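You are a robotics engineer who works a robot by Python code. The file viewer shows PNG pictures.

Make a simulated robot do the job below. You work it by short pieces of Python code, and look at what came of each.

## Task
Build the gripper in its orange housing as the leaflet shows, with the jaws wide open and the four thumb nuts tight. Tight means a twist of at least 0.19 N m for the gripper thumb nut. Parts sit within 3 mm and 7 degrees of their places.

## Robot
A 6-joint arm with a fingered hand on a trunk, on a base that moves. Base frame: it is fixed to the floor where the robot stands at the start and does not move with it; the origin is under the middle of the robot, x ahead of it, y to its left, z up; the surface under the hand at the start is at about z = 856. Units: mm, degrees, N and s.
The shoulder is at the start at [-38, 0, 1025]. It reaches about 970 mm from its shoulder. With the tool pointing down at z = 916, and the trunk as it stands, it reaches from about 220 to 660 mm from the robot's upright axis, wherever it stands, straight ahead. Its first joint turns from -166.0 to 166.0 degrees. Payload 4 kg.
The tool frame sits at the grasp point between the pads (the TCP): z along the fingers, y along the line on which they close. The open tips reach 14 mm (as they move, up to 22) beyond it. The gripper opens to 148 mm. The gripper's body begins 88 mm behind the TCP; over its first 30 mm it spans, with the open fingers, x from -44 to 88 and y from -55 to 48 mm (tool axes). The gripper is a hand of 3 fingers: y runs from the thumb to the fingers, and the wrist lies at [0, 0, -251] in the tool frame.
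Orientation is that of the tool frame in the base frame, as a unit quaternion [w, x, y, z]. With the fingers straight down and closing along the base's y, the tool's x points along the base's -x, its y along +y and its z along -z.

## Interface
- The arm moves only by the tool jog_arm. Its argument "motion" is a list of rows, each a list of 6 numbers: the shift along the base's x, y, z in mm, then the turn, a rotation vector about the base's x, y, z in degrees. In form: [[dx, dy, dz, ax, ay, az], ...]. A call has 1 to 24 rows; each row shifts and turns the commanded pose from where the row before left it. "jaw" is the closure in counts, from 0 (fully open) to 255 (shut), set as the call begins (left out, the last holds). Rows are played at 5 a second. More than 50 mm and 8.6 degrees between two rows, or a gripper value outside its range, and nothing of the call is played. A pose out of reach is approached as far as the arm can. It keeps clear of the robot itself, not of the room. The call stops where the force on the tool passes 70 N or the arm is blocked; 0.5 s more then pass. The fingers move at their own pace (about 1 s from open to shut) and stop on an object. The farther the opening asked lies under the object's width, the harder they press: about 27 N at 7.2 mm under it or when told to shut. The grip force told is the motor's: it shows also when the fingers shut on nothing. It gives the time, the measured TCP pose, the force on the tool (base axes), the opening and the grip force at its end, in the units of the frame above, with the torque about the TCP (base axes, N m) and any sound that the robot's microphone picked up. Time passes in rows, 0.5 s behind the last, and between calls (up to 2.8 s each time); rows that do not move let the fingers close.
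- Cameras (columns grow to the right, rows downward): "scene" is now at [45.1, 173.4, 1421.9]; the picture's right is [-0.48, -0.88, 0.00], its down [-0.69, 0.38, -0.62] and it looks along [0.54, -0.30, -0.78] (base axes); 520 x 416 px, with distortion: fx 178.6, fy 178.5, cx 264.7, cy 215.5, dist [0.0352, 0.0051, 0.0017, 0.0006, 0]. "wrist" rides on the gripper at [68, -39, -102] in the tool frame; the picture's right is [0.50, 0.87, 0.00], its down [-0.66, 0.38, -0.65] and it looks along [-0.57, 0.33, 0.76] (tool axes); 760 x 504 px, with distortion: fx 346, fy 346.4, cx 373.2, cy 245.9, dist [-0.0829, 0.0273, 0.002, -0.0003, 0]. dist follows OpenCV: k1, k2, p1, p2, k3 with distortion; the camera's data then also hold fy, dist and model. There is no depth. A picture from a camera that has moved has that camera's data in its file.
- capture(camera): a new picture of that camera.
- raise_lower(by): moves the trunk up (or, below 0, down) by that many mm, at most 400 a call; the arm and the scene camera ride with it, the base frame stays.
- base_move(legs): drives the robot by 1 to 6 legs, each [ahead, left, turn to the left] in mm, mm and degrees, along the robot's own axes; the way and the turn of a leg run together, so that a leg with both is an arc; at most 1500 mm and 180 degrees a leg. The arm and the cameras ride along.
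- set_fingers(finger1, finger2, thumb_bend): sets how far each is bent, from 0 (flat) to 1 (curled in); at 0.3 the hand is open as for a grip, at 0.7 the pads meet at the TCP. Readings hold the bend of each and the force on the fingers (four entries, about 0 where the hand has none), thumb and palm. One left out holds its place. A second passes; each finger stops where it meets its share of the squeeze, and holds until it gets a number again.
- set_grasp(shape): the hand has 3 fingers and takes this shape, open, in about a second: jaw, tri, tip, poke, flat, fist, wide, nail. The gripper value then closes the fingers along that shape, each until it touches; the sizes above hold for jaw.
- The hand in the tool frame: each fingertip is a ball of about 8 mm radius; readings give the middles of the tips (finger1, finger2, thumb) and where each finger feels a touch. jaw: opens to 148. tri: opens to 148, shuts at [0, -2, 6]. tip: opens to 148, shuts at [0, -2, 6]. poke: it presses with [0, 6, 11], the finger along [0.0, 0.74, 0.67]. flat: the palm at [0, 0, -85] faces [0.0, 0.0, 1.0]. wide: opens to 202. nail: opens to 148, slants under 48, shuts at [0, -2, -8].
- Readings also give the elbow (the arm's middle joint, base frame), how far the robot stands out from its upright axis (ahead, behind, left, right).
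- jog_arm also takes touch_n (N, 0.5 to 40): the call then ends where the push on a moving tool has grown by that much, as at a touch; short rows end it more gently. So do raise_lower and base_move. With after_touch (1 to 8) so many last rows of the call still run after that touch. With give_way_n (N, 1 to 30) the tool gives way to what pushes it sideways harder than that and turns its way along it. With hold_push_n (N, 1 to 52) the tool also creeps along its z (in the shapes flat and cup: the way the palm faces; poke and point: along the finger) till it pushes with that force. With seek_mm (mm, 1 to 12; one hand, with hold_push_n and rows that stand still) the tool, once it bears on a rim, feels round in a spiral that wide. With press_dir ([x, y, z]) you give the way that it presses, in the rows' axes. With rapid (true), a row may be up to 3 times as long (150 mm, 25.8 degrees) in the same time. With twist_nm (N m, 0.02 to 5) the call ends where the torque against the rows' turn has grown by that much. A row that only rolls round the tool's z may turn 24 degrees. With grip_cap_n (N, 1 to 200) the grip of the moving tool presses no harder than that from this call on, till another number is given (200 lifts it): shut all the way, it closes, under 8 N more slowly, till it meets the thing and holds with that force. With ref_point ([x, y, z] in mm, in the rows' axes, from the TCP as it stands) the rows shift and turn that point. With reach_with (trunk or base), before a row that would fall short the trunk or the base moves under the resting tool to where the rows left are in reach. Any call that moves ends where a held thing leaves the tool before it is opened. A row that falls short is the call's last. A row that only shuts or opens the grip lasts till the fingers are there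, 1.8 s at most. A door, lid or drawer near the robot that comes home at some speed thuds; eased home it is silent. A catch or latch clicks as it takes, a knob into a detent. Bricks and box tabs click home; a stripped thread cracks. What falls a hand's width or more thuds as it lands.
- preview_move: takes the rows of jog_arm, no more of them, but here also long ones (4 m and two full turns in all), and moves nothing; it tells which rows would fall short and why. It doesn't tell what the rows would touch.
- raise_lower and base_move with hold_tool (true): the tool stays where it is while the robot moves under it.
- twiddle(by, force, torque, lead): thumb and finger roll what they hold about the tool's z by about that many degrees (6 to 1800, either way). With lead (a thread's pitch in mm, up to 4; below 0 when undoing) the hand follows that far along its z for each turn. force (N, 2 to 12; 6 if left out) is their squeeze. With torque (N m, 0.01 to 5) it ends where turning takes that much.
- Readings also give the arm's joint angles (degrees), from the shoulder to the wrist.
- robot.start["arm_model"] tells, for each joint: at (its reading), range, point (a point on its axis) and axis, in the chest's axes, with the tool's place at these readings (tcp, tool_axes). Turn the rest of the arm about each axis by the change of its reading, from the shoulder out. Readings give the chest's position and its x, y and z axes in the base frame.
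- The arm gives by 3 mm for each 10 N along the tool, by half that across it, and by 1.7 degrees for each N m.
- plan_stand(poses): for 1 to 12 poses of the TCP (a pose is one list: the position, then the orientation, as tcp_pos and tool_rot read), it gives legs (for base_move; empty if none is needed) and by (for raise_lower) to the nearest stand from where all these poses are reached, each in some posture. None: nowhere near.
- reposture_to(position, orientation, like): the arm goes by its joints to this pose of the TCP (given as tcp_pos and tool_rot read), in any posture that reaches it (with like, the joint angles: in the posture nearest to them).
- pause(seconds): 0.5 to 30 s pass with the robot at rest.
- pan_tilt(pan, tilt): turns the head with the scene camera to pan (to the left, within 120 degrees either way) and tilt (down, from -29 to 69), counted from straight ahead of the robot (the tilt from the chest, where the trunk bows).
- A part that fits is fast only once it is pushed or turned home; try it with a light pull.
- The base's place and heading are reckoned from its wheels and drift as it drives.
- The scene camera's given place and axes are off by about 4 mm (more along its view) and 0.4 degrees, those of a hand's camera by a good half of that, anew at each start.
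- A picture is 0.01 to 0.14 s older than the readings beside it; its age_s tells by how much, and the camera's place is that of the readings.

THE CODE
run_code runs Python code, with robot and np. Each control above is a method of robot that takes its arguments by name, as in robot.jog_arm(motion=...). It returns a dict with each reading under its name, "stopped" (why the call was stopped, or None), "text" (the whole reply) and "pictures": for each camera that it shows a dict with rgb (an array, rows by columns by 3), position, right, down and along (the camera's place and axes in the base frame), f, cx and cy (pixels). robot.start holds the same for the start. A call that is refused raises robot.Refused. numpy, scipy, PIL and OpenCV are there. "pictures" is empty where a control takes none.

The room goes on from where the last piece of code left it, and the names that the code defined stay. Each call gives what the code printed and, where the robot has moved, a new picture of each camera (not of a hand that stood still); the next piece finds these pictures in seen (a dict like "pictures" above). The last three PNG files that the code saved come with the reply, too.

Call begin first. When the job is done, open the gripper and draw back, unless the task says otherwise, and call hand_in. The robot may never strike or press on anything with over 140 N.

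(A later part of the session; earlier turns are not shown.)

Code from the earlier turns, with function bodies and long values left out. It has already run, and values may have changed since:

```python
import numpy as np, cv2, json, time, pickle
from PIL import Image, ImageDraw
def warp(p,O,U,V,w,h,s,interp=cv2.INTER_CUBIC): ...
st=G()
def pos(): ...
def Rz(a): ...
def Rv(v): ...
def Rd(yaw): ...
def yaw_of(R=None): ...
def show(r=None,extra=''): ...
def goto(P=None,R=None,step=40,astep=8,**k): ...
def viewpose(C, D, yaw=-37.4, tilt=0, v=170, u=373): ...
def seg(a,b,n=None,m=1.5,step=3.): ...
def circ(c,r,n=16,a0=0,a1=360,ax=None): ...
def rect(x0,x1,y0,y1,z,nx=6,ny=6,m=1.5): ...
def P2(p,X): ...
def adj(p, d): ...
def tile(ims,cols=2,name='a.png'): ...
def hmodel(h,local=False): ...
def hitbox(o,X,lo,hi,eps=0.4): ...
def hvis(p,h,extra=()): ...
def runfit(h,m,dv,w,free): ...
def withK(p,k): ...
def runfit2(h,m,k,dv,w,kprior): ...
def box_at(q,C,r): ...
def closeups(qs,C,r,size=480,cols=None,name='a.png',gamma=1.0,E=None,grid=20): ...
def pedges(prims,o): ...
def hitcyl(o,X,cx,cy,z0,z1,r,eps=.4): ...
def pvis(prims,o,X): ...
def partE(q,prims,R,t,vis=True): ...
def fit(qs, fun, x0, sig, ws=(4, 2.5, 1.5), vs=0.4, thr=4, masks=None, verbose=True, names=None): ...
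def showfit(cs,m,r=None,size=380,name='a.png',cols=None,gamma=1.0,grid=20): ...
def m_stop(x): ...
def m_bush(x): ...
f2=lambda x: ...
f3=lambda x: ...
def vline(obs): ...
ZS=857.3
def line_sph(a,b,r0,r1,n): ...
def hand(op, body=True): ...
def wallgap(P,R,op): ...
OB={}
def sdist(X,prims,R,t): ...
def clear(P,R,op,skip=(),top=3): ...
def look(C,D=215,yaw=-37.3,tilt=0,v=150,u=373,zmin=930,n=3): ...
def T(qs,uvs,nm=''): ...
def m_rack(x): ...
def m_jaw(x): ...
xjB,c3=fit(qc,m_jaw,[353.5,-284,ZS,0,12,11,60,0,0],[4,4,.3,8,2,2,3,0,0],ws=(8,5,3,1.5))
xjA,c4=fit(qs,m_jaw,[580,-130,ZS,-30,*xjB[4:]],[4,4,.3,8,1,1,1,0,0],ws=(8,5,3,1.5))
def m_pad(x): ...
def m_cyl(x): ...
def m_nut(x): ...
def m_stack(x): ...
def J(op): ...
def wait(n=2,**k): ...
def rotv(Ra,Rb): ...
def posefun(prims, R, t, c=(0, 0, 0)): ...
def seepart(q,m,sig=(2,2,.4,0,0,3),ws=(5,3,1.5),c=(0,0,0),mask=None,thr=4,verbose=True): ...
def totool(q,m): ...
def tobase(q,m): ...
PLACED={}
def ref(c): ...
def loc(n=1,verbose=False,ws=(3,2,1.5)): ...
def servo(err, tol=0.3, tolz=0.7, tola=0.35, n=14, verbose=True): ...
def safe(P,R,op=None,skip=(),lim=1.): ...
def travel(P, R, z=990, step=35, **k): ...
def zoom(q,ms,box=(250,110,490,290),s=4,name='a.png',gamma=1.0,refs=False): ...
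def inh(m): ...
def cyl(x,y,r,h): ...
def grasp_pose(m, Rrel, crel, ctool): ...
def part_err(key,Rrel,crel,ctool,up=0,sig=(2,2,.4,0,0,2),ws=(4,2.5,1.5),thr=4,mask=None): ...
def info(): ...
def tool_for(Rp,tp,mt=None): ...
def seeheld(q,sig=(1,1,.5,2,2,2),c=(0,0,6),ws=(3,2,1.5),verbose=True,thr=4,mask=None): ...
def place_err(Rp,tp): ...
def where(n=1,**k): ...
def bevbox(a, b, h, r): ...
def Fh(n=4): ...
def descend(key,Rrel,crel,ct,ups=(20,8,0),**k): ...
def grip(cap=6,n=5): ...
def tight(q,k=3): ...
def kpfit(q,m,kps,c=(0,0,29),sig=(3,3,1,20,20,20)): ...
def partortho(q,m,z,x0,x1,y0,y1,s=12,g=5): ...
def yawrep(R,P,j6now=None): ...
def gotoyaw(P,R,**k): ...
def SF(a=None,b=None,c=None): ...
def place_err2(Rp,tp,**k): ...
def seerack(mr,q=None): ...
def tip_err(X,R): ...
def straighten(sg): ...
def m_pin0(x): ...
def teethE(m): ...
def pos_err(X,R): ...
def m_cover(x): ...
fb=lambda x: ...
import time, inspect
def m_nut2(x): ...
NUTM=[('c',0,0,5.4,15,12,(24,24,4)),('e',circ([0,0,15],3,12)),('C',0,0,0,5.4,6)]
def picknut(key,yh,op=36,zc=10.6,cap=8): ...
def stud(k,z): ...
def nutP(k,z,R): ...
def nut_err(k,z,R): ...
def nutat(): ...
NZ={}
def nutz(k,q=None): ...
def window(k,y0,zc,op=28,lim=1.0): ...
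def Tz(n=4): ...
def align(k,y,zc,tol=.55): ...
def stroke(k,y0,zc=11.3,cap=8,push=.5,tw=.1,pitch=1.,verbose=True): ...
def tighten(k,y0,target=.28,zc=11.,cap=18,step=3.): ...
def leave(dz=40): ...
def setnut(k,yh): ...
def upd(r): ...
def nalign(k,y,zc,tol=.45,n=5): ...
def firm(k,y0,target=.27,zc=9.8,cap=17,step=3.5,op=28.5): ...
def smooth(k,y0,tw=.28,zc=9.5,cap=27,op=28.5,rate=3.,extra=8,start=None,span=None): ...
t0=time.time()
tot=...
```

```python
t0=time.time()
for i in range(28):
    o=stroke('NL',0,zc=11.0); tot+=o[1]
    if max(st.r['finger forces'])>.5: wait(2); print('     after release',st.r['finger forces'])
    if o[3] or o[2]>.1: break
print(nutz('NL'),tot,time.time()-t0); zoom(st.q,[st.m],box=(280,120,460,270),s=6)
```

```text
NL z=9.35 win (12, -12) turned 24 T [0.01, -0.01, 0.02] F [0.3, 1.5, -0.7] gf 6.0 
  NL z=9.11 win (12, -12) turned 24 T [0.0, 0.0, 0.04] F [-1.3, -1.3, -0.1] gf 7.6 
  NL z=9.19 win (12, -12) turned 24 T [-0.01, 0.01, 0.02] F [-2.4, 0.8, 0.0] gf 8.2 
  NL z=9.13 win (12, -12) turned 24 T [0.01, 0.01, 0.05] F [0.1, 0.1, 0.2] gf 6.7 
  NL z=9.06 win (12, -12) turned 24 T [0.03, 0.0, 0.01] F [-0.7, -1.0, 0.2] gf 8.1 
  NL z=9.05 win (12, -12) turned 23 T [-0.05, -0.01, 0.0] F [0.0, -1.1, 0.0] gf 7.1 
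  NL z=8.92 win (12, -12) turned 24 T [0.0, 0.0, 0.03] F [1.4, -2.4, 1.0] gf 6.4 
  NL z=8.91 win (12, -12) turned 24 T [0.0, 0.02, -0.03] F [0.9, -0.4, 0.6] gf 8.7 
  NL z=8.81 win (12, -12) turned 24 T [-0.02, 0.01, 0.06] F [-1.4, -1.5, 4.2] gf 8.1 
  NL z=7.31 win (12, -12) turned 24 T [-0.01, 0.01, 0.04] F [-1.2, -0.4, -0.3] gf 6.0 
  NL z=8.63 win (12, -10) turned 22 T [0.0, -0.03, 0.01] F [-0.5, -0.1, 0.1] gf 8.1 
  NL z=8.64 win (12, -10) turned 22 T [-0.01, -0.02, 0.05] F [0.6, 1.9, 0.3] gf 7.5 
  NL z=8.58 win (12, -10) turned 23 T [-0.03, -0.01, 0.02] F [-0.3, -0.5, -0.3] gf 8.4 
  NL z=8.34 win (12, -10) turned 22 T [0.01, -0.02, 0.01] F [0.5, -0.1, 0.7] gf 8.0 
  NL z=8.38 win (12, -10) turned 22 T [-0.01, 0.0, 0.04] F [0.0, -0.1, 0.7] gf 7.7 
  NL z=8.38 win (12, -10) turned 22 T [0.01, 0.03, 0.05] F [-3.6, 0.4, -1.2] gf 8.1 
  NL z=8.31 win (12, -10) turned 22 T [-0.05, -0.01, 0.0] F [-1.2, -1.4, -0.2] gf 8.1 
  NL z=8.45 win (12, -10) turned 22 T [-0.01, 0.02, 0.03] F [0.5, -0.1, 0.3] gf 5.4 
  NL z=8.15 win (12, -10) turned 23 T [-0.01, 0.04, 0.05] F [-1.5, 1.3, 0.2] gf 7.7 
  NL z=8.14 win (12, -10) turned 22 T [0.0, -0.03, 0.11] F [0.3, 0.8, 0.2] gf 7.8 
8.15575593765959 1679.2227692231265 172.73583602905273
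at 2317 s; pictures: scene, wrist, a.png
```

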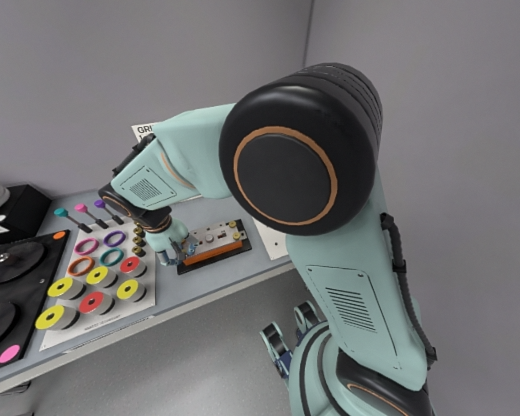

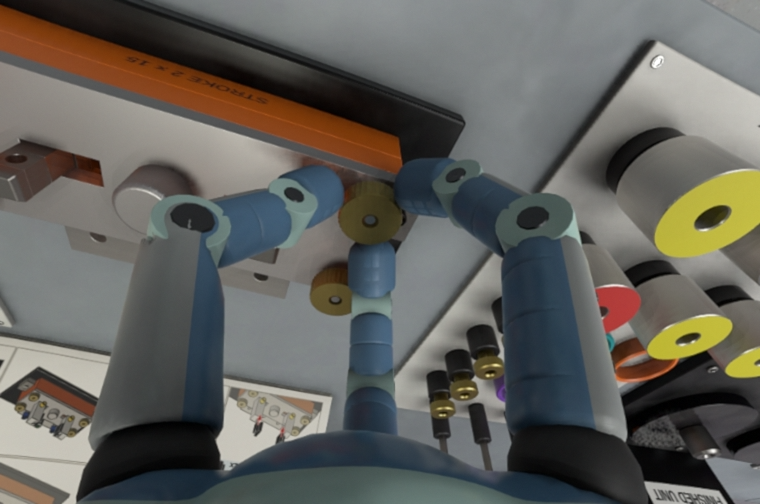

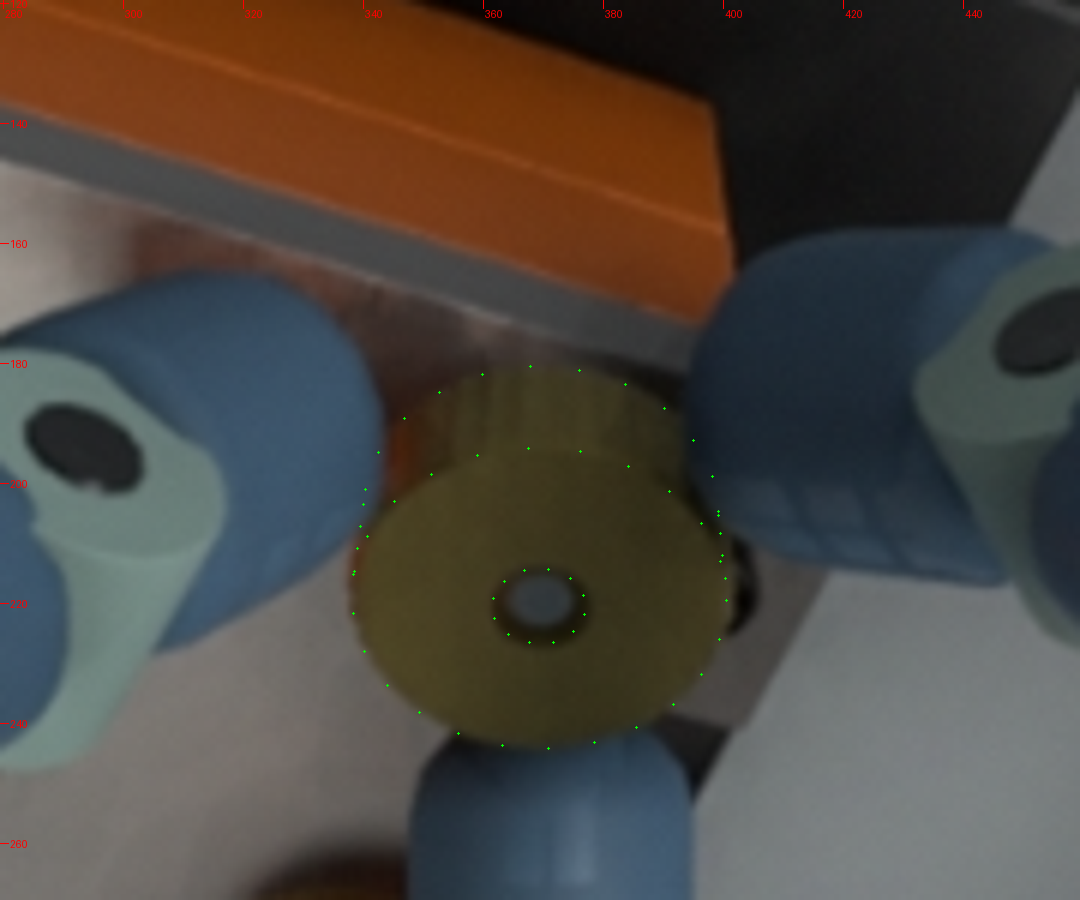

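```python
leave(20); NZ['NL']=7.8; OB['nNL']=PLACED['nNL']=(NUTM,np.eye(3),stud('NL',7.8))
for i in range(6):
    t,why=smooth('NL',0,cap=24)
    if t>.255 or (why and 'left' in why): break
print(t,why)
```

```text
tips [[15.7, 8.0, 5.1], [-14.4, 8.4, 4.9], [-0.2, -16.2, 5.1]] touch [[11.3, 7.0, 4.9], [-11.1, 6.0, 5.2], [-0.2, -12.2, 4.6]] op 21.2 gf 23.8 ff [21.9, 20.4, 0.1, 0.0, 20.4, 0.0] F [-0.16, -0.88, -0.07]
   NL (14, -10, -18) T0 -0.008 t1 0.033 turned 29.7 [0.14, 0.13, 0.12] None moved [-0.5  0.   0.1]
   tips [[14.7, 10.8, 5.3], [-14.4, 9.0, 5.9], [-0.2, -16.2, 5.1]] touch [[12.0, 6.7, 5.5], [-9.8, 7.0, 4.4], [-0.1, -10.6, 5.7]] op 21.2 gf 23.8 ff [21.4, 21.9, 0.0, 0.0, 22.0, 0.0] F [-1.82, -0.47, 0.07]
   unwound 4.6 T 0.08
   tips [[15.7, 8.8, 4.6], [-14.6, 8.8, 5.7], [0.2, -15.8, 4.5]] touch [[10.1, 6.4, 5.1], [-11.6, 5.6, 4.8], [0.3, -12.2, 4.9]] op 22.1 gf 23.3 ff [20.2, 19.4, 0.0, 0.1, 20.6, 0.0] F [0.01, -1.44, -0.01]
   NL (14, -10, -18) T0 0.002 t1 0.003 turned 29.4 [0.21, 0.19, 0.18] None moved [ 0.   0.1 -0.2]
   tips [[15.4, 8.5, 5.2], [-13.7, 9.1, 5.0], [0.2, -15.8, 4.5]] touch [[11.9, 6.0, 4.6], [-11.6, 6.0, 5.5], [0.4, -12.3, 4.8]] op 22.0 gf 24.0 ff [22.3, 22.0, 0.0, 0.1, 23.0, 0.0] F [-0.55, -0.99, -0.04]
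   unwound 5.6 T 0.15
   tips [[13.0, 6.7, 4.3], [-11.8, 6.5, 4.9], [0.2, -13.1, 4.4]] touch [[10.3, 7.1, 4.0], [-10.1, 6.1, 3.7], [-0.6, -12.6, 5.3]] op 17.6 gf 24.0 ff [20.2, 19.2, 0.0, 0.1, 21.7, 0.0] F [0.09, -0.97, 0.11]
   NEW stopped in row 8 the torque grew by the amount asked; the commanded pose is now the measured one t 2366.6
   NL (14, -10, -18) T0 0.008 t1 0.057 turned 19.4 [0.22, 0.23, 0.26] stopped in row 8: the torque grew by the amount asked; the commanded pose is now the measured one moved [ 0.2 -0.3 -0.1]
   tips [[13.0, 7.2, 4.8], [-11.1, 7.1, 4.6], [0.2, -13.1, 4.4]] touch [[11.9, 7.2, 5.2], [-9.8, 5.8, 3.8], [0.4, -11.8, 4.3]] op 17.9 gf 24.1 ff [23.1, 21.6, 0.0, 0.0, 23.8, 0.0] F [-0.93, -0.21, 0.28]
   tips [[12.8, 8.4, 4.9], [-14.0, 7.0, 4.8], [-0.8, -14.9, 4.9]] touch [[12.2, 5.7, 5.0], [-10.3, 5.7, 4.4], [-0.4, -11.7, 5.1]] op 18.4 gf 24.1 ff [20.8, 21.1, 0.1, 0.1, 21.8, 0.0] F [-0.94, -0.41, 0.31]
   NL (14, -10, -18) T0 -0.005 t1 -0.070 turned 29.4 [0.19, 0.19, 0.26] None moved [-2.8  2.   1. ]
   tips [[13.0, 5.9, 4.2], [-13.4, 9.4, 6.1], [-0.8, -14.9, 4.9]] touch [[9.5, 5.8, 4.3], [-10.6, 7.9, 5.4], [-1.2, -12.0, 5.8]] op 18.1 gf 24.0 ff [20.7, 28.2, 0.0, 0.1, 23.1, 0.1] F [-5.55, 2.49, 0.29]
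   unwound 5.5 T 0.01
   still touching [24.6, 0.1, 0.0, 0.0, 0.1, 0.0]
   tips [[13.7, 8.1, 4.6], [-11.6, 6.0, 4.9], [-0.8, -13.8, 5.2]] touch [[11.9, 7.2, 5.6], [-9.2, 4.8, 5.4], [-0.5, -12.4, 4.6]] op 15.8 gf 24.1 ff [23.0, 19.7, 0.0, 0.0, 21.3, 0.0] F [3.57, 1.44, -0.21]
   NL (14, -10, -18) T0 -0.005 t1 0.010 turned 29.1 [0.22, 0.31, 0.29] None moved [-1.5  0.6  0.5]
   tips [[12.6, 5.9, 5.3], [-12.8, 3.9, 5.2], [0.0, -14.5, 4.5]] touch [[10.3, 6.7, 4.2], [-11.6, 4.3, 5.3], [0.2, -12.4, 5.1]] op 15.4 gf 24.5 ff [21.3, 24.0, 0.0, 0.0, 22.8, 0.1] F [0.76, 0.15, 0.28]
   unwound 5.3 T 0.15
0.2783333333333334 None
at 2410 s; pictures: scene, wrist
```

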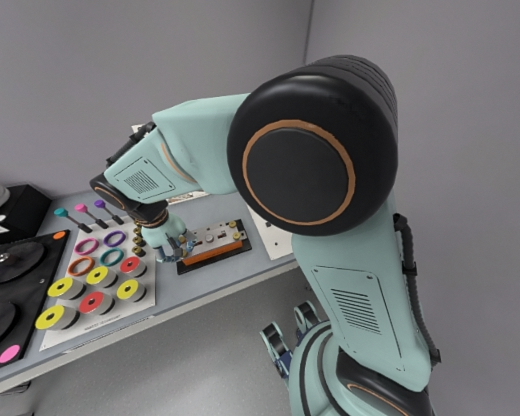

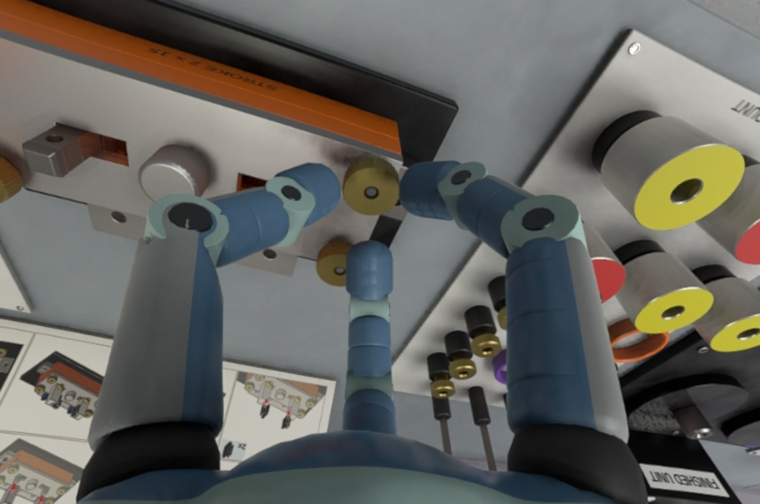

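```python
res={}
for k,y0 in (('FL',0),('FR',-60),('NR',-60)):
    leave(25); wait(2,jaw=J(40)); travel(stud(k,62),Rd(y0+TH),z=975)
    for i in range(2):
        t,why=smooth(k,y0,cap=24,tw=.27,span=27); res.setdefault(k,[]).append((round(t,3),why))
        if t>.245 or (why and 'left' in why): break
print(res)
```

```text
tips [[16.2, 8.3, 5.3], [-13.6, 9.0, 5.3], [-0.1, -17.3, 4.4]] touch [[10.7, 7.4, 5.0], [-10.6, 5.5, 6.1], [1.1, -12.1, 4.5]] op 20.8 gf 23.8 ff [20.8, 20.7, 0.1, 0.0, 23.8, 0.1] F [2.22, -2.08, -0.12]
   FL (10, -14, -16) T0 0.008 t1 0.102 turned 23.8 [0.2, 0.24, 0.28] None moved [-0.6 -1.6  1.1]
   tips [[14.8, 7.5, 5.3], [-14.2, 9.6, 5.1], [-0.1, -16.9, 3.9]] touch [[11.2, 6.4, 5.2], [-10.0, 6.7, 5.5], [0.2, -11.8, 5.1]] op 20.9 gf 23.8 ff [21.6, 21.5, 0.0, 0.0, 23.6, 0.1] F [-0.2, -3.85, 0.35]
   tips [[15.5, 8.4, 5.1], [-15.8, 7.3, 5.2], [0.4, -16.0, 4.7]] touch [[12.7, 7.2, 5.0], [-10.1, 5.7, 5.2], [1.0, -11.4, 5.4]] op 21.0 gf 24.0 ff [21.8, 20.1, 0.0, 0.0, 20.3, 0.0] F [0.7, -1.4, -0.35]
   FL (10, -14, -16) T0 -0.002 t1 0.037 turned 23.5 [0.18, 0.26, 0.29] None moved [ 0.1  0.3 -0.3]
   tips [[13.5, 10.7, 5.9], [-14.3, 9.4, 5.2], [0.4, -16.0, 4.7]] touch [[9.7, 8.3, 5.2], [-9.8, 5.8, 4.6], [0.1, -11.9, 5.2]] op 21.0 gf 24.2 ff [21.1, 21.5, 0.0, 0.0, 23.7, 0.1] F [-1.44, -2.32, -0.33]
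   tips [[12.9, 8.4, 4.7], [-12.2, 7.4, 5.5], [0.0, -14.1, 4.3]] touch [[11.8, 6.9, 5.0], [-9.5, 5.8, 4.7], [0.1, -12.0, 4.5]] op 14.6 gf 16.2 ff [15.1, 14.3, 0.0, 0.1, 15.6, 0.0] F [-0.78, 0.15, -0.38]
   NEW stopped in row 9 the torque grew by the amount asked; the commanded pose is now the measured one t 2466.9
   FR (-46, -70, -73) T0 0.007 t1 -0.017 turned 23.0 [0.31, 0.27, 0.31] stopped in row 9: the torque grew by the amount asked; the commanded pose is now the measured one moved [-0.2 -0.3  0.7]
   tips [[14.3, 6.7, 4.6], [-11.4, 8.1, 4.5], [0.4, -12.9, 4.7]] touch [[11.9, 5.7, 4.6], [-9.9, 6.3, 5.4], [-0.3, -12.2, 5.5]] op 14.7 gf 24.2 ff [27.1, 25.3, 0.1, 0.0, 23.8, 0.0] F [-0.87, 0.59, 0.06]
   tips [[13.7, 7.8, 4.2], [-13.0, 8.6, 5.0], [1.0, -14.9, 5.2]] touch [[9.7, 7.5, 5.4], [-10.4, 6.2, 5.6], [-0.4, -11.9, 4.7]] op 16.5 gf 17.0 ff [15.0, 14.7, 0.0, 0.1, 16.1, 0.0] F [-0.94, -0.74, -0.46]
   NR (-50, -74, -76) T0 0.000 t1 -0.010 turned 23.5 [0.3, 0.28, 0.29] None moved [ 0.3 -0.3  0.9]
   tips [[14.0, 8.6, 4.0], [-11.8, 7.8, 5.3], [0.6, -13.7, 5.3]] touch [[10.6, 6.8, 5.0], [-10.0, 6.4, 5.4], [-0.3, -12.6, 5.2]] op 16.5 gf 23.7 ff [22.7, 24.0, 0.1, 0.0, 26.6, 0.1] F [-4.32, -0.39, 0.58]
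{'FL': [(np.float64(0.232), None), (np.float64(0.245), None)], 'FR': [(np.float64(0.29), 'stopped in row 9: the torque grew by the amount asked; the commanded pose is now the measured one')], 'NR': [(np.float64(0.29), None)]}
at 2489 s; pictures: scene, wrist
```

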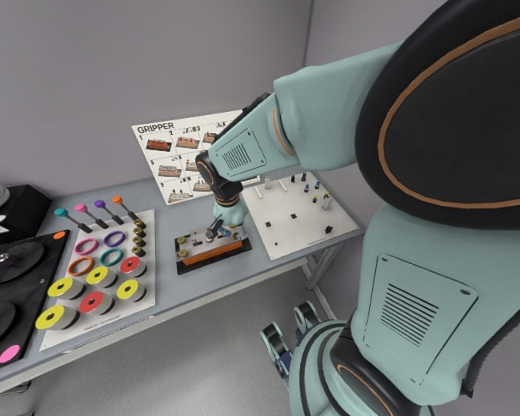

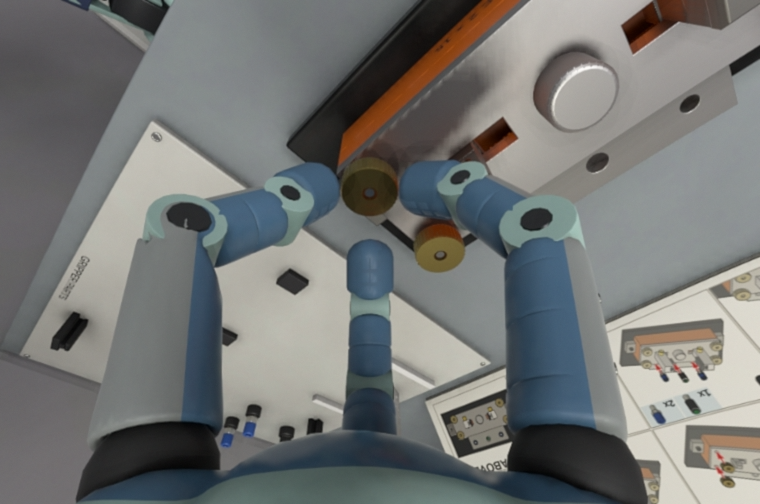

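```python
leave(40); wait(4,jaw=0)
qp=[]
for yw in (-37.3,52.7-180):
    q=look(h2b([0,0,15]),D=200,yaw=yw,tilt=0,v=170); qp.append(loc(3))
def m_post(x): return [('b',[-5.9,-5.9,7.6],[5.9,5.9,x[2]],(0,0,5)),('e',rect(-4.9,4.9,-4.9,4.9,x[2]+1,3,3,1))],RH,h2b([x[0],x[1],0])
for s in (1,-1): x,cs=fit(qp,m_post,[0,47.5*s,27.4],[1,1,1],ws=(3,2,1.5),vs=.1)
print(m_jaw(xjB)[0][0],xjB,xjA,len(m_jaw(xjB)[0]))
CB=np.array([353.0,-281.5,ZS+35]); JB=[]
for yw,tl in ((3-30-90,12),(3-30,-10),(3-30+90,12),(3-30-180,-10)):
    try:
        P,R=viewpose(CB,175,yw,tl,150); print(yw,P,clear(P,R,148))
        JB.append(look(CB,D=175,yaw=yw,tilt=tl,v=150,zmin=945)); show()
    except AssertionError as e: print(e)
closeups(JB,CB-[0,0,5],40,size=700,cols=2,gamma=.8)
```

```text
fit  [ 0.91 47.04 27.48] +- [0.11 0.1  0.26] n=37 in=28 med=0.12
  fit  [  0.67 -47.55  27.27] +- [0.13 0.15 0.26] n=40 in=28 med=0.20
('b', [np.float64(-10.921931740630155), np.float64(-10.829065042612362), 0], [np.float64(10.921931740630155), np.float64(10.829065042612362), np.float64(60.25949689798692)], (5, 5, 10)) [ 353.04 -281.46  857.14    3.02   10.92   10.83   60.26    0.      0.  ] [ 577.05 -131.48  857.09  -31.29   10.93   10.92   59.84    0.      0.  ] 1
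-117 [ 352.73 -275.01  948.26] [('wall', 4.3), ('pin1', 42.6), ('padB', 44.6)]
 t=2500 P [354.0, -231.0, 968.8] yaw -117.1 z [0.009, -0.205, -0.979] F [-0.2, 0.8, -0.1] T [-0.02, -0.01, -0.01] op 147.8 gf 0.0 ff [0.2, 0.0, 0.1, 0.0, 0.0, 0.1]  
-27 [ 367.92 -280.65  946.61] [('wall', -0.8), ('fit1', 29.6), ('pin1', 43.1)]
 t=2503 P [364.8, -245.7, 976.6] yaw -26.8 z [-0.174, -0.001, -0.985] F [0.4, -1.1, 0.9] T [-0.01, 0.0, 0.0] op 147.8 gf 0.0 ff [0.1, 0.0, 0.1, 0.1, 0.0, 0.0]  
63 [ 353.27 -287.99  948.26] [('wall', -44.6), ('pin2', 39.2), ('fit2', 43.3)]
('wrist limit', np.float64(176.96121181330477))
-207 [ 338.08 -282.35  946.61] [('wall', 7.0), ('pin2', 53.9), ('jawB', 61.1)]
 t=2509 P [353.4, -243.3, 978.1] yaw 152.7 z [0.163, 0.004, -0.987] F [-0.6, -0.3, 0.9] T [0.01, 0.02, -0.03] op 147.8 gf 0.1 ff [0.0, 0.1, 0.0, 0.0, 0.0, 0.1]
at 2509 s; pictures: scene, wrist, a.png
```

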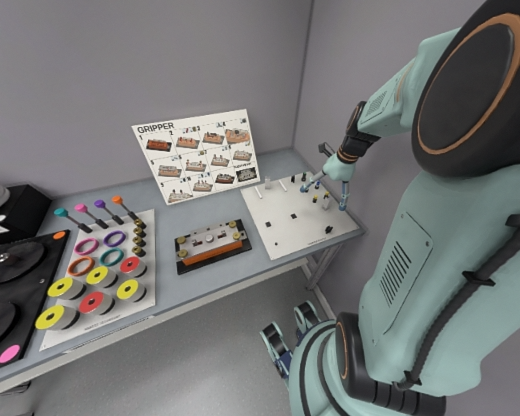

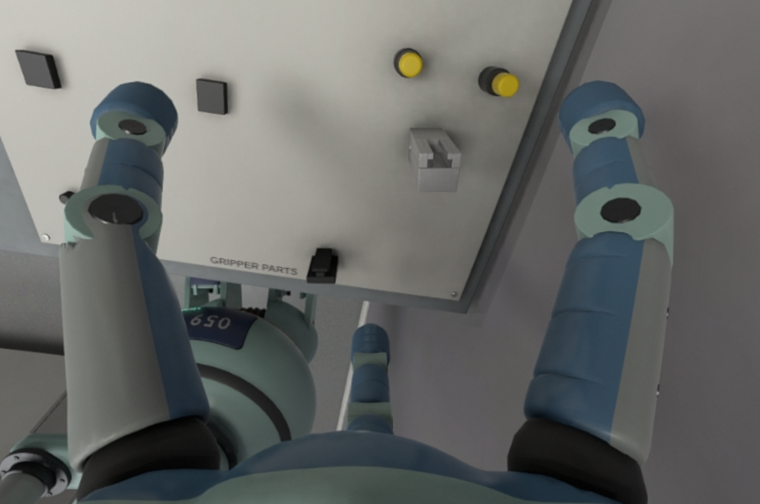

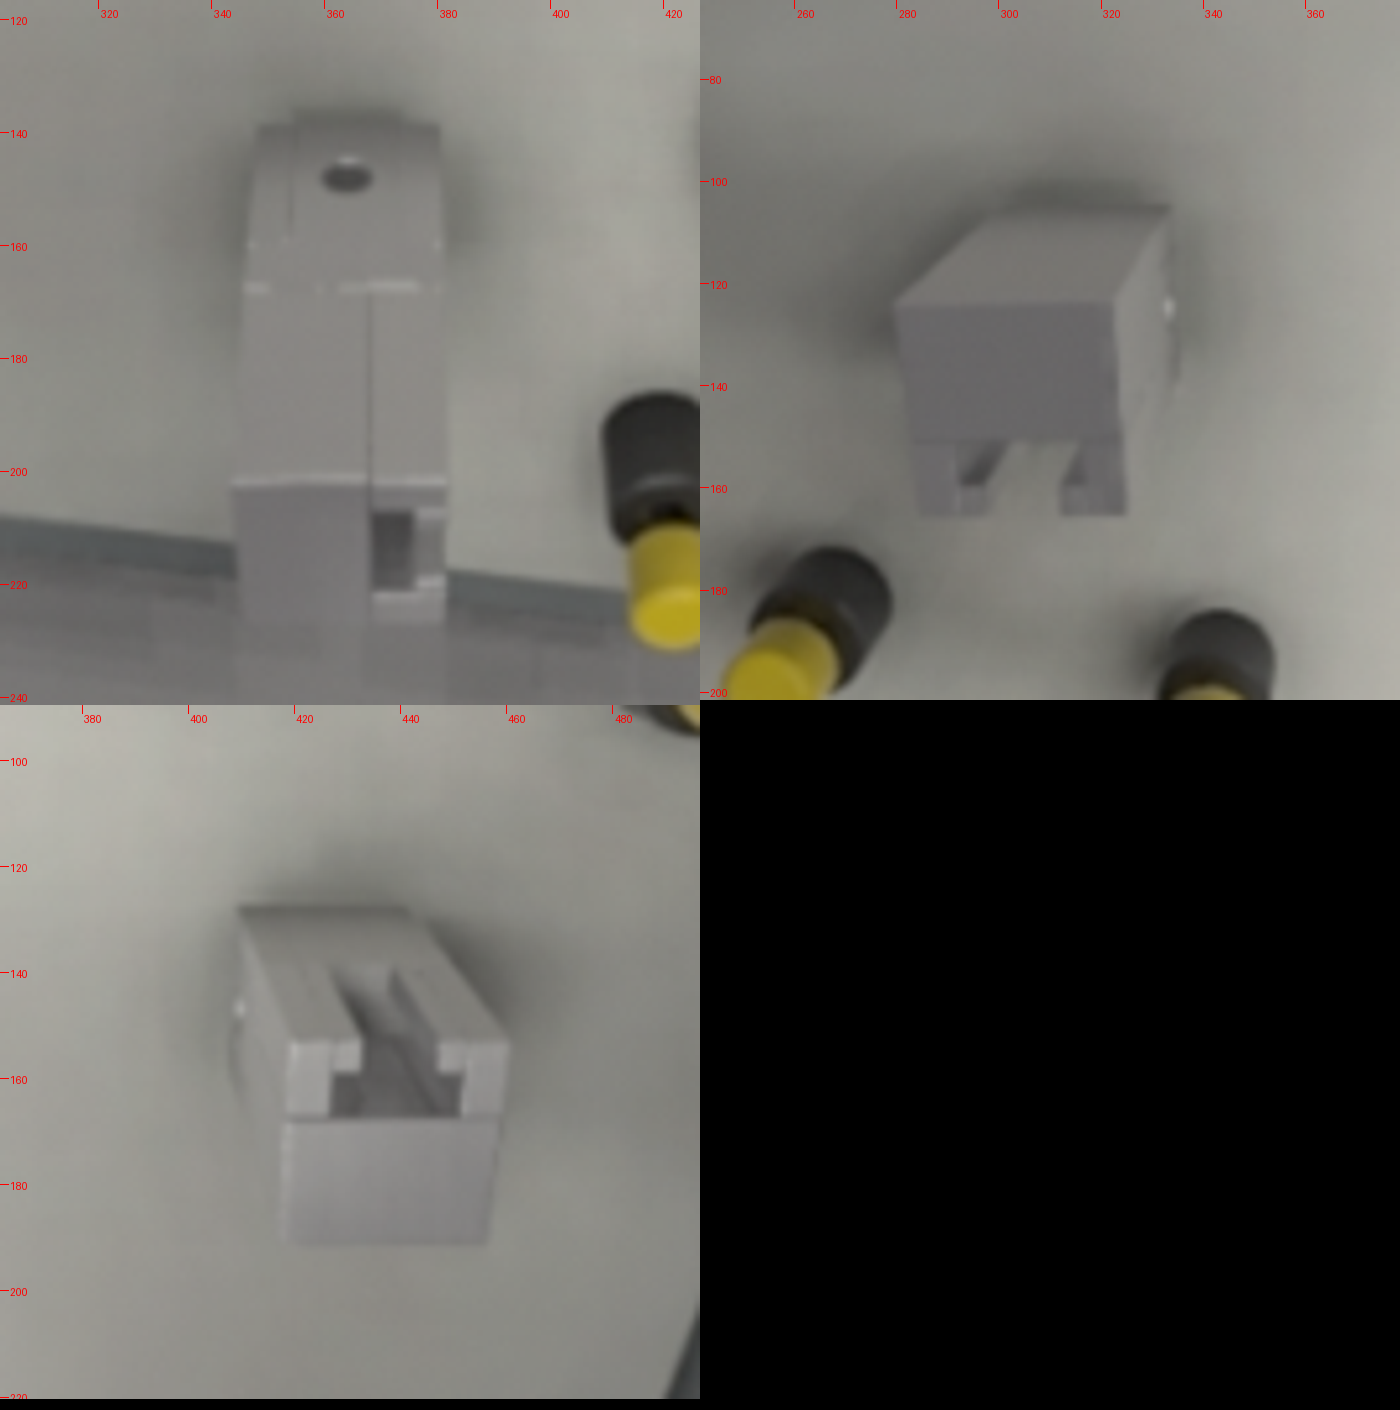

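```python
def jawprims(w=10.9,h=60.,xb=3.,xl=7.7,yc=6.7,yl=4.,zs=31.,hz=11.,hr=3.,hx=0.):
    E=[seg([-w,-w,h],[-w,w,h],6),seg([-w,-w,h],[w,-w,h],6),seg([-w,w,h],[w,w,h],6),seg([xb,-yc,h],[xb,yc,h],4,1)]
    for s in (1,-1):
        E+=[seg([w,s*yl,h],[w,s*w,h],3,1),seg([xb,s*yc,h],[xl,s*yc,h],2,1.2),seg([xl,s*yl,h],[w,s*yl,h],2,1),seg([xl,s*yl,h],[xl,s*yc,h],1,1.3),seg([w,s*yl,zs],[w,s*yl,h],5),
            circ([hx,s*w,hz],hr,10,ax=(np.array([1.,0,0]),np.array([0,0,1.])))]
    return [('b',[-w,-w,0],[w,w,h],(0,0,10)),('e',rect(-w,w,-w,w,0,5,5)),('e',np.vstack(E))]
names=['w','h','xb','xl','yc','yl','hz','hr','hx']
def m_jaw2(x): return jawprims(**dict(zip(names,x[4:]))),Rz(x[3]),np.array(x[:3])
x0=[353.04,-281.46,ZS,3.0,10.9,60,3,7.7,6.7,4,11,3,0]
xj2,cs=fit(JB,m_jaw2,x0,[2,2,.3,2,.3,1,1,1,1,1,2,1,1],ws=(3,2,1.5),vs=.5,thr=3)
m=m_jaw2(xj2); showfit(cs,m,size=600,cols=2,name='b.png')
R=m[1]; t=m[2]
A=warp(cs[0],t+R@[16,10.9,36],-R[:,0],[0,0,-1],32,44,20)
A=np.clip((A.astype(float)-90)*3.5,0,255).astype(np.uint8); I=Image.fromarray(A); d=ImageDraw.Draw(I)
for z in range(-5,36,5): d.line([0,(36-z)*20,25,(36-z)*20],fill=(255,0,0)); d.text((28,(36-z)*20-5),str(z),fill=(255,0,0))
for x in range(-15,16,5): d.line([(16-x)*20,0,(16-x)*20,20],fill=(255,0,0)); d.text(((16-x)*20,22),str(x),fill=(255,0,0))
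I.save('a.png')
```

```text
fit  [ 352.34 -281.17  857.37    3.04   10.88   59.9     2.94    7.69    6.55    3.84   10.91    2.61   -0.1 ] +- [0.29 0.32 0.29 0.18 0.03 0.25 0.09 0.12 0.11 0.07 0.3  0.11 0.15] n=207 in=163 med=0.19
at 2509 s; pictures: b.png, a.png
```

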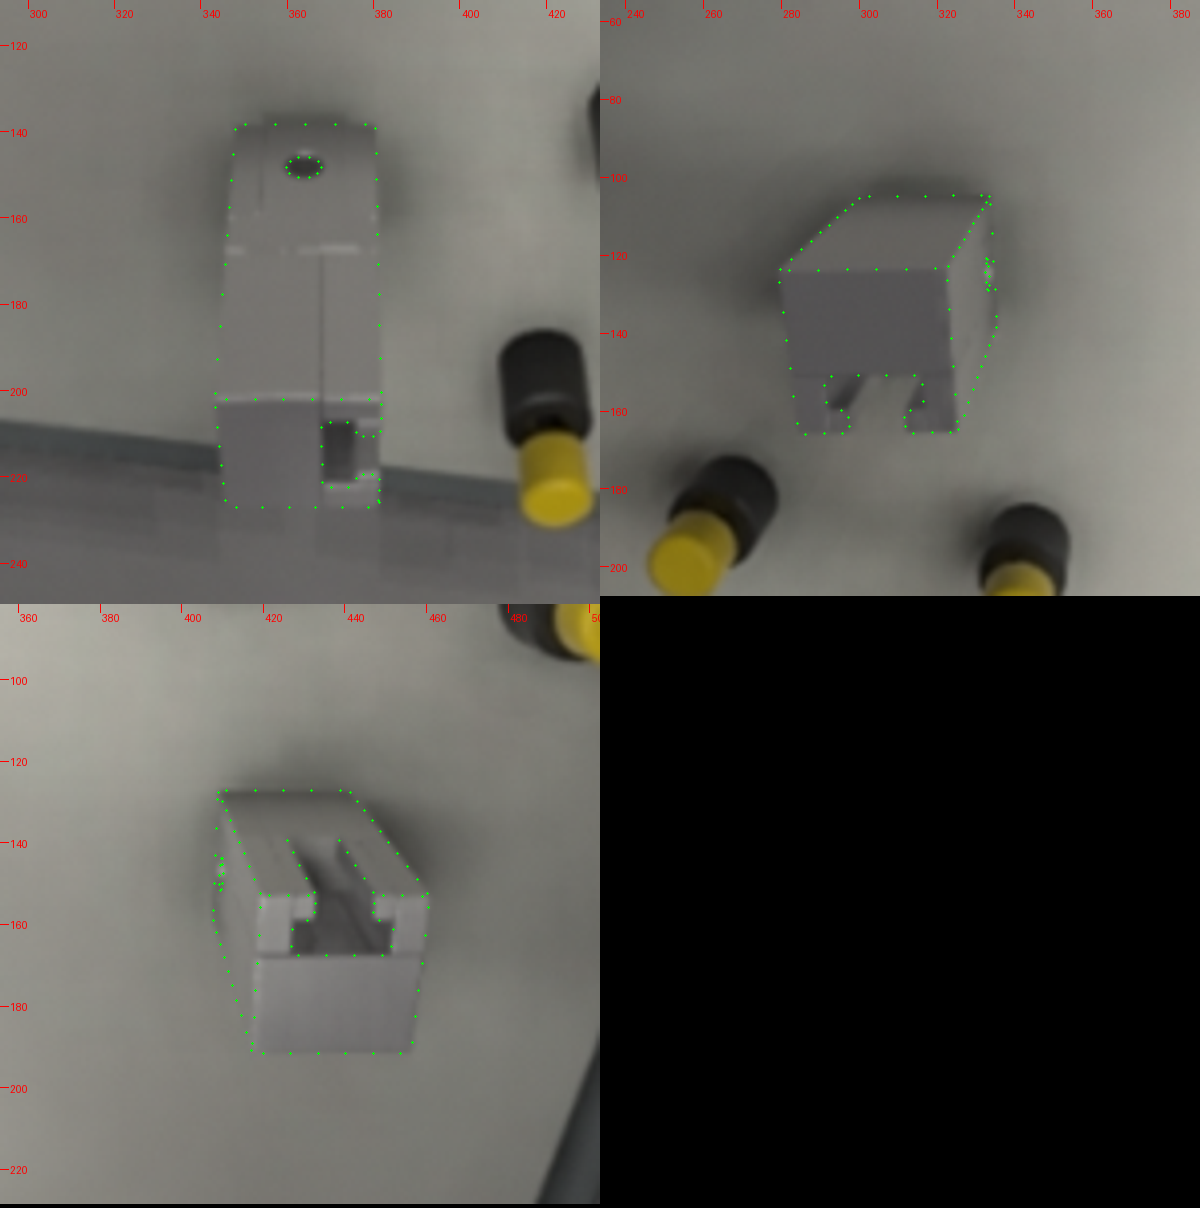

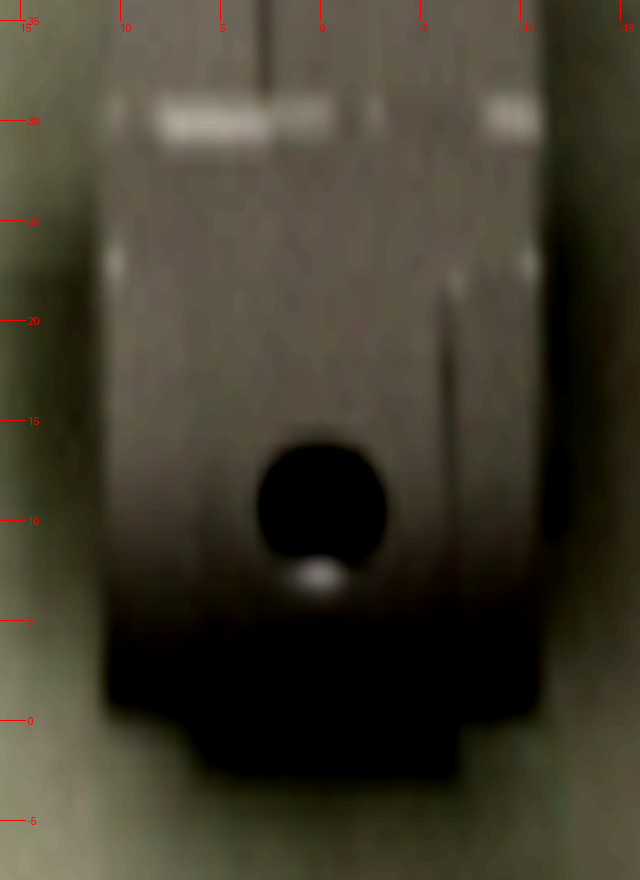

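```python
JAW=jawprims(10.9,60,2.95,7.7,6.6,3.85,30.,10.9,2.7,0)
OB['jawB']=(JAW,Rz(3.04),np.array([352.5,-281.3,ZS])); OB['jawA']=(JAW,Rz(-31.3),np.array([577.05,-131.5,ZS]))
OPJ=(1,1,60)
for k in ('jawA','jawB'):
    for rel in (0,-180):
        P,R=grasp_pose(OB[k],Rd(rel),(0,0,37),(0,-17,6)); print(k,rel,P,yaw_of(R),yawrep(R,P),clear(P,R,OPJ,skip=(k,)),clear(P,R,OPJ,top=1))
wait(3,jaw=J(40),grip_cap_n=6)
P,R=grasp_pose(OB['jawB'],Rd(0),(0,0,37),(0,-17,6))
gotoyaw(np.array([pos()[0],-215,990]),R); show()
SF(.69,.69,.53); info()
goto([P[0],P[1],990],R); goto(P+[0,0,50],R,step=15); wait(1)
q=snap(2); m=seepart(q,OB['jawB'],sig=(2,2,.4,0,0,2),mask=tight(q),thr=3); print(m[2]-OB['jawB'][2]); zoom(q,[m],box=(260,80,480,300),s=4)
```

```text
jawA 0 [ 585.88 -116.97  900.3 ] -31.299999999999994 (-31.299999999999994, np.float64(-69.31933213792492)) [('bar1', 28.8), ('sheet', 29.0), ('bar2', 43.3)] [('jawA', 2.1)]
jawA -180 [ 568.22 -146.03  900.3 ] 148.70000000000002 (-211.29999999999998, np.float64(107.7566050282814)) [('sheet', 29.0), ('bar1', 31.0), ('bar2', 40.2)] [('jawA', 2.1)]
jawB 0 [ 351.6  -264.32  900.3 ] 3.04 (3.04, np.float64(-127.19501744290397)) [('wall', 19.0), ('pin1', 21.1), ('pin2', 26.7)] [('jawB', 2.1)]
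jawB -180 [ 353.4  -298.28  900.3 ] -176.96 (-176.96, np.float64(49.64999835225433)) [('wall', 2.6), ('pin2', 13.2), ('sheet', 29.0)] [('jawB', 2.1)]
 t=2518 P [353.5, -215.5, 990.0] yaw 3.0 z [-0.002, -0.002, -1.0] F [0.2, 0.1, -0.5] T [0.01, 0.02, -0.01] op 39.0 gf 0.2 ff [0.1, 0.0, 0.1, 0.0, 0.0, 0.0]  
   tips [[18.8, 10.5, 8.1], [-19.4, 10.6, 9.0], [0.5, -40.3, 6.0]] touch None op 38.8 gf 0.0 ff [0.0, 0.0, 0.1, 0.1, 0.1, 0.0] F [-0.16, 0.13, -0.03]
  fit  [ 0.58 -1.05 -0.28  0.    0.   -0.39] +- [0.14 0.06 0.26 0.   0.   0.22] n=81 in=63 med=0.20
[ 0.58 -1.05 -0.28]
at 2522 s; pictures: scene, wrist, a.png
```

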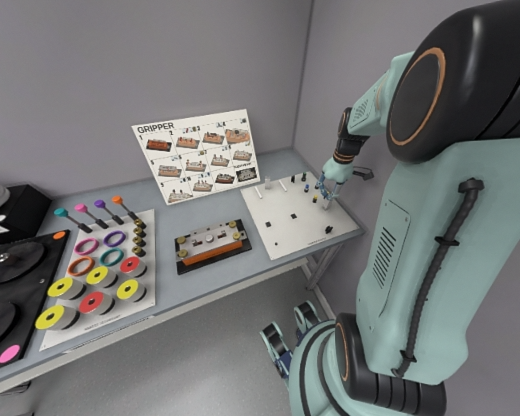

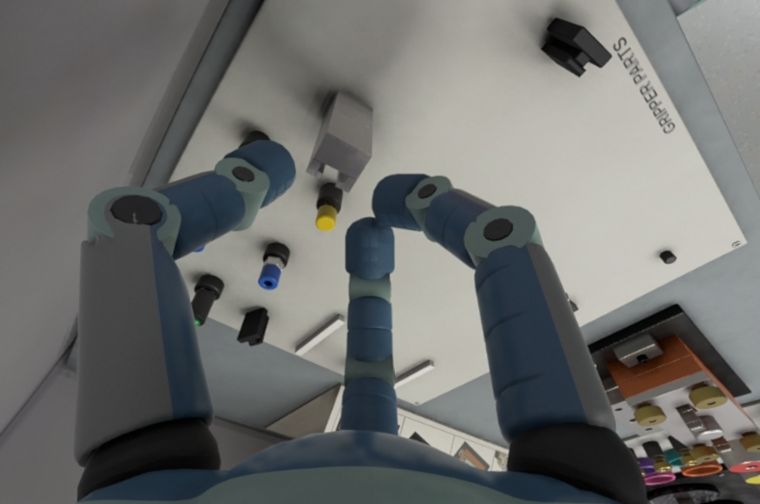

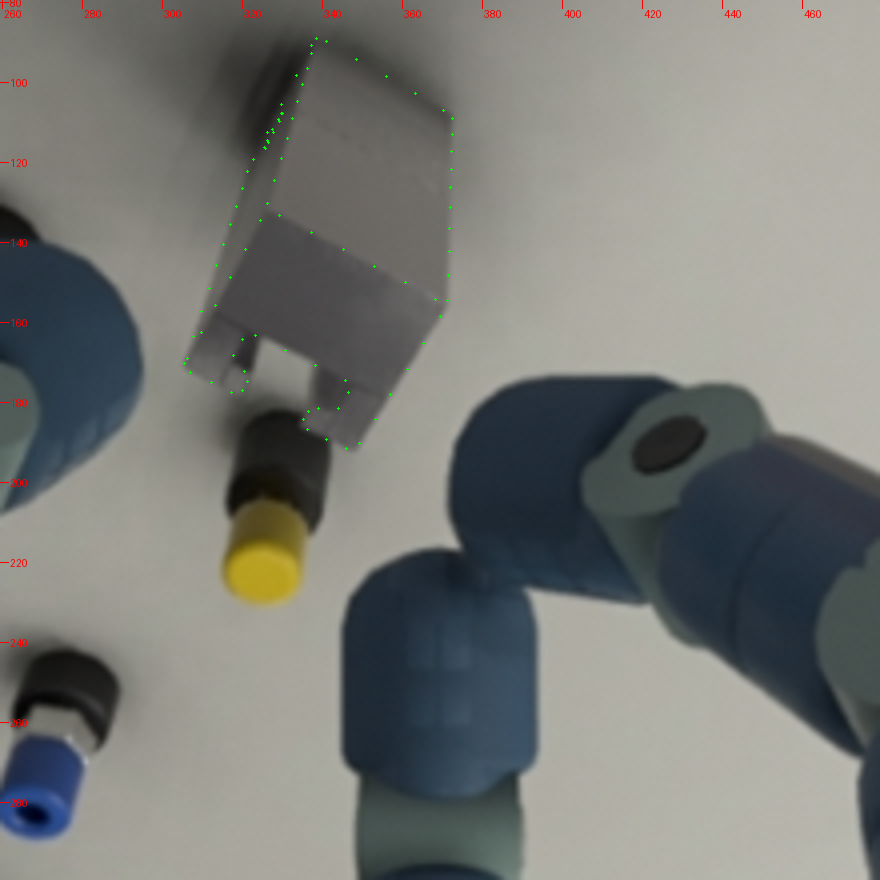

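```python
info()
OB['jawB']=m
descend('jawB',Rd(0),(0,0,37),(0,-17.5,6),ups=(34,20,8,0),sig=(2,2,.4,0,0,2),mask=tight,thr=3)
info(); mt=totool(st.q,st.m); print(mt[2],mt[1])
zoom(st.q,[st.m],box=(240,100,480,320),s=4)
```

```text
tips [[9.1, 5.2, 6.5], [-8.7, 4.9, 6.0], [0.1, -39.2, 6.5]] touch None op 30.3 gf 0.0 ff [0.0, 0.0, 0.0, 0.0, 0.1, 0.0] F [0.19, -0.49, 0.01]
  servo [1.08, 0.44] left [-0.1  -0.43  0.32  0.04 -0.2   0.01]
   tips [[9.1, 5.2, 6.5], [-8.7, 4.9, 6.0], [0.2, -38.9, 6.3]] touch None op 30.3 gf 0.1 ff [0.1, 0.0, 0.0, 0.0, 0.1, 0.0] F [0.0, -0.4, 0.7]
[ -0.04 -17.9   42.69] [[-1.  0.  0.]
 [ 0.  1. -0.]
 [-0. -0. -1.]]
at 2527 s; pictures: scene, wrist, a.png
```

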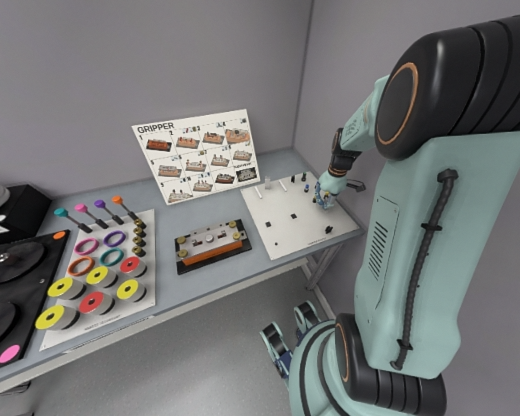

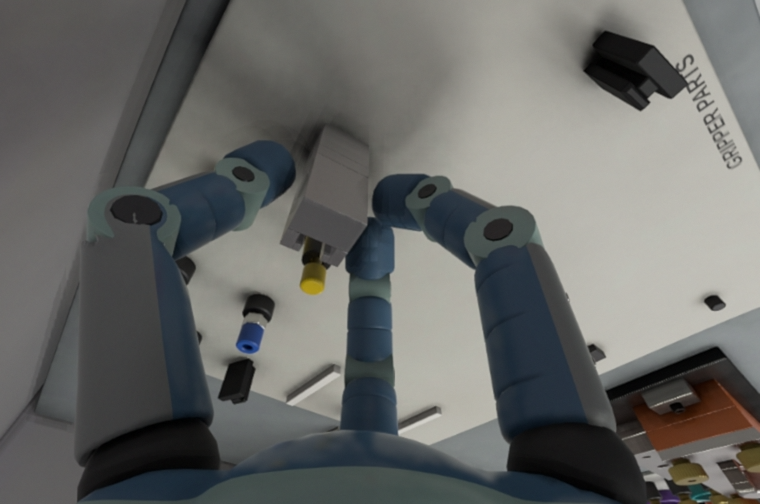

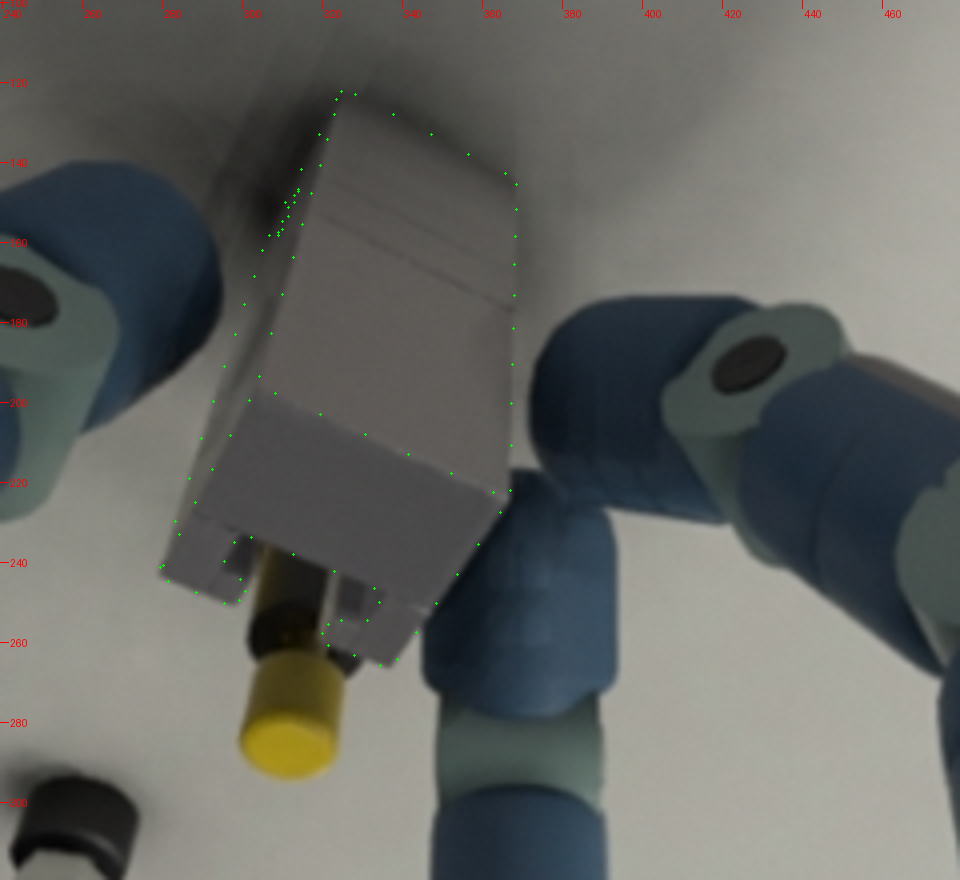

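```python
def flatgrip(key,Rrel,crel,yc,th,ms=tight):
    servo(part_err(key,Rrel,crel,(0,yc,6),sig=(1,1,.4,0,0,2),mask=ms,thr=3),tol=.45,tolz=.7,tola=.6,n=8)
    print(totool(st.q,st.m)[2])
    SF(c=th); info()
    wait(1,grip_cap_n=6); SF(.8,.8,.8); wait(3); info()
flatgrip('jawB',Rd(0),(0,0,37),-14.4,.555)
q=snap(2); m=seepart(q,st.m,sig=(2,2,.5,4,4,4),c=(0,0,37),ws=(6,3,1.5),mask=tight(q),thr=3); st.held=totool(q,m); print(st.held[2],st.held[1]); zoom(q,[m],box=(240,100,480,320),s=4)
```

```text
servo [3.53, 0.53, 0.4] left [ 0.16  0.36  0.25  0.09  0.16 -0.14]
[ -0.02 -13.97  42.78]
   tips [[9.1, 5.2, 6.5], [-8.7, 4.9, 6.0], [-0.4, -34.8, 6.2]] touch None op 26.6 gf 0.4 ff [0.1, 0.0, 0.0, 0.1, 0.1, 0.1] F [0.09, 0.58, -0.22]
   tips [[6.7, 2.9, 4.1], [-6.9, 3.0, 4.1], [0.5, -31.9, 8.3]] touch [None, None, [0.0, -24.9, 7.6]] op 20.5 gf 1.5 ff [0.0, 0.0, 0.1, 0.0, 3.1, 0.0] F [0.03, -0.69, 0.43]
  fit  [ 0.45 -0.69  0.36  3.47 -0.96  0.07] +- [0.17 0.06 0.23 0.11 0.19 0.2 ] n=66 in=42 med=0.31
[ -1.21 -12.3   42.55] [[-1.   -0.    0.02]
 [-0.    1.   -0.06]
 [-0.02 -0.06 -1.  ]]
at 2531 s; pictures: scene, wrist, a.png
```

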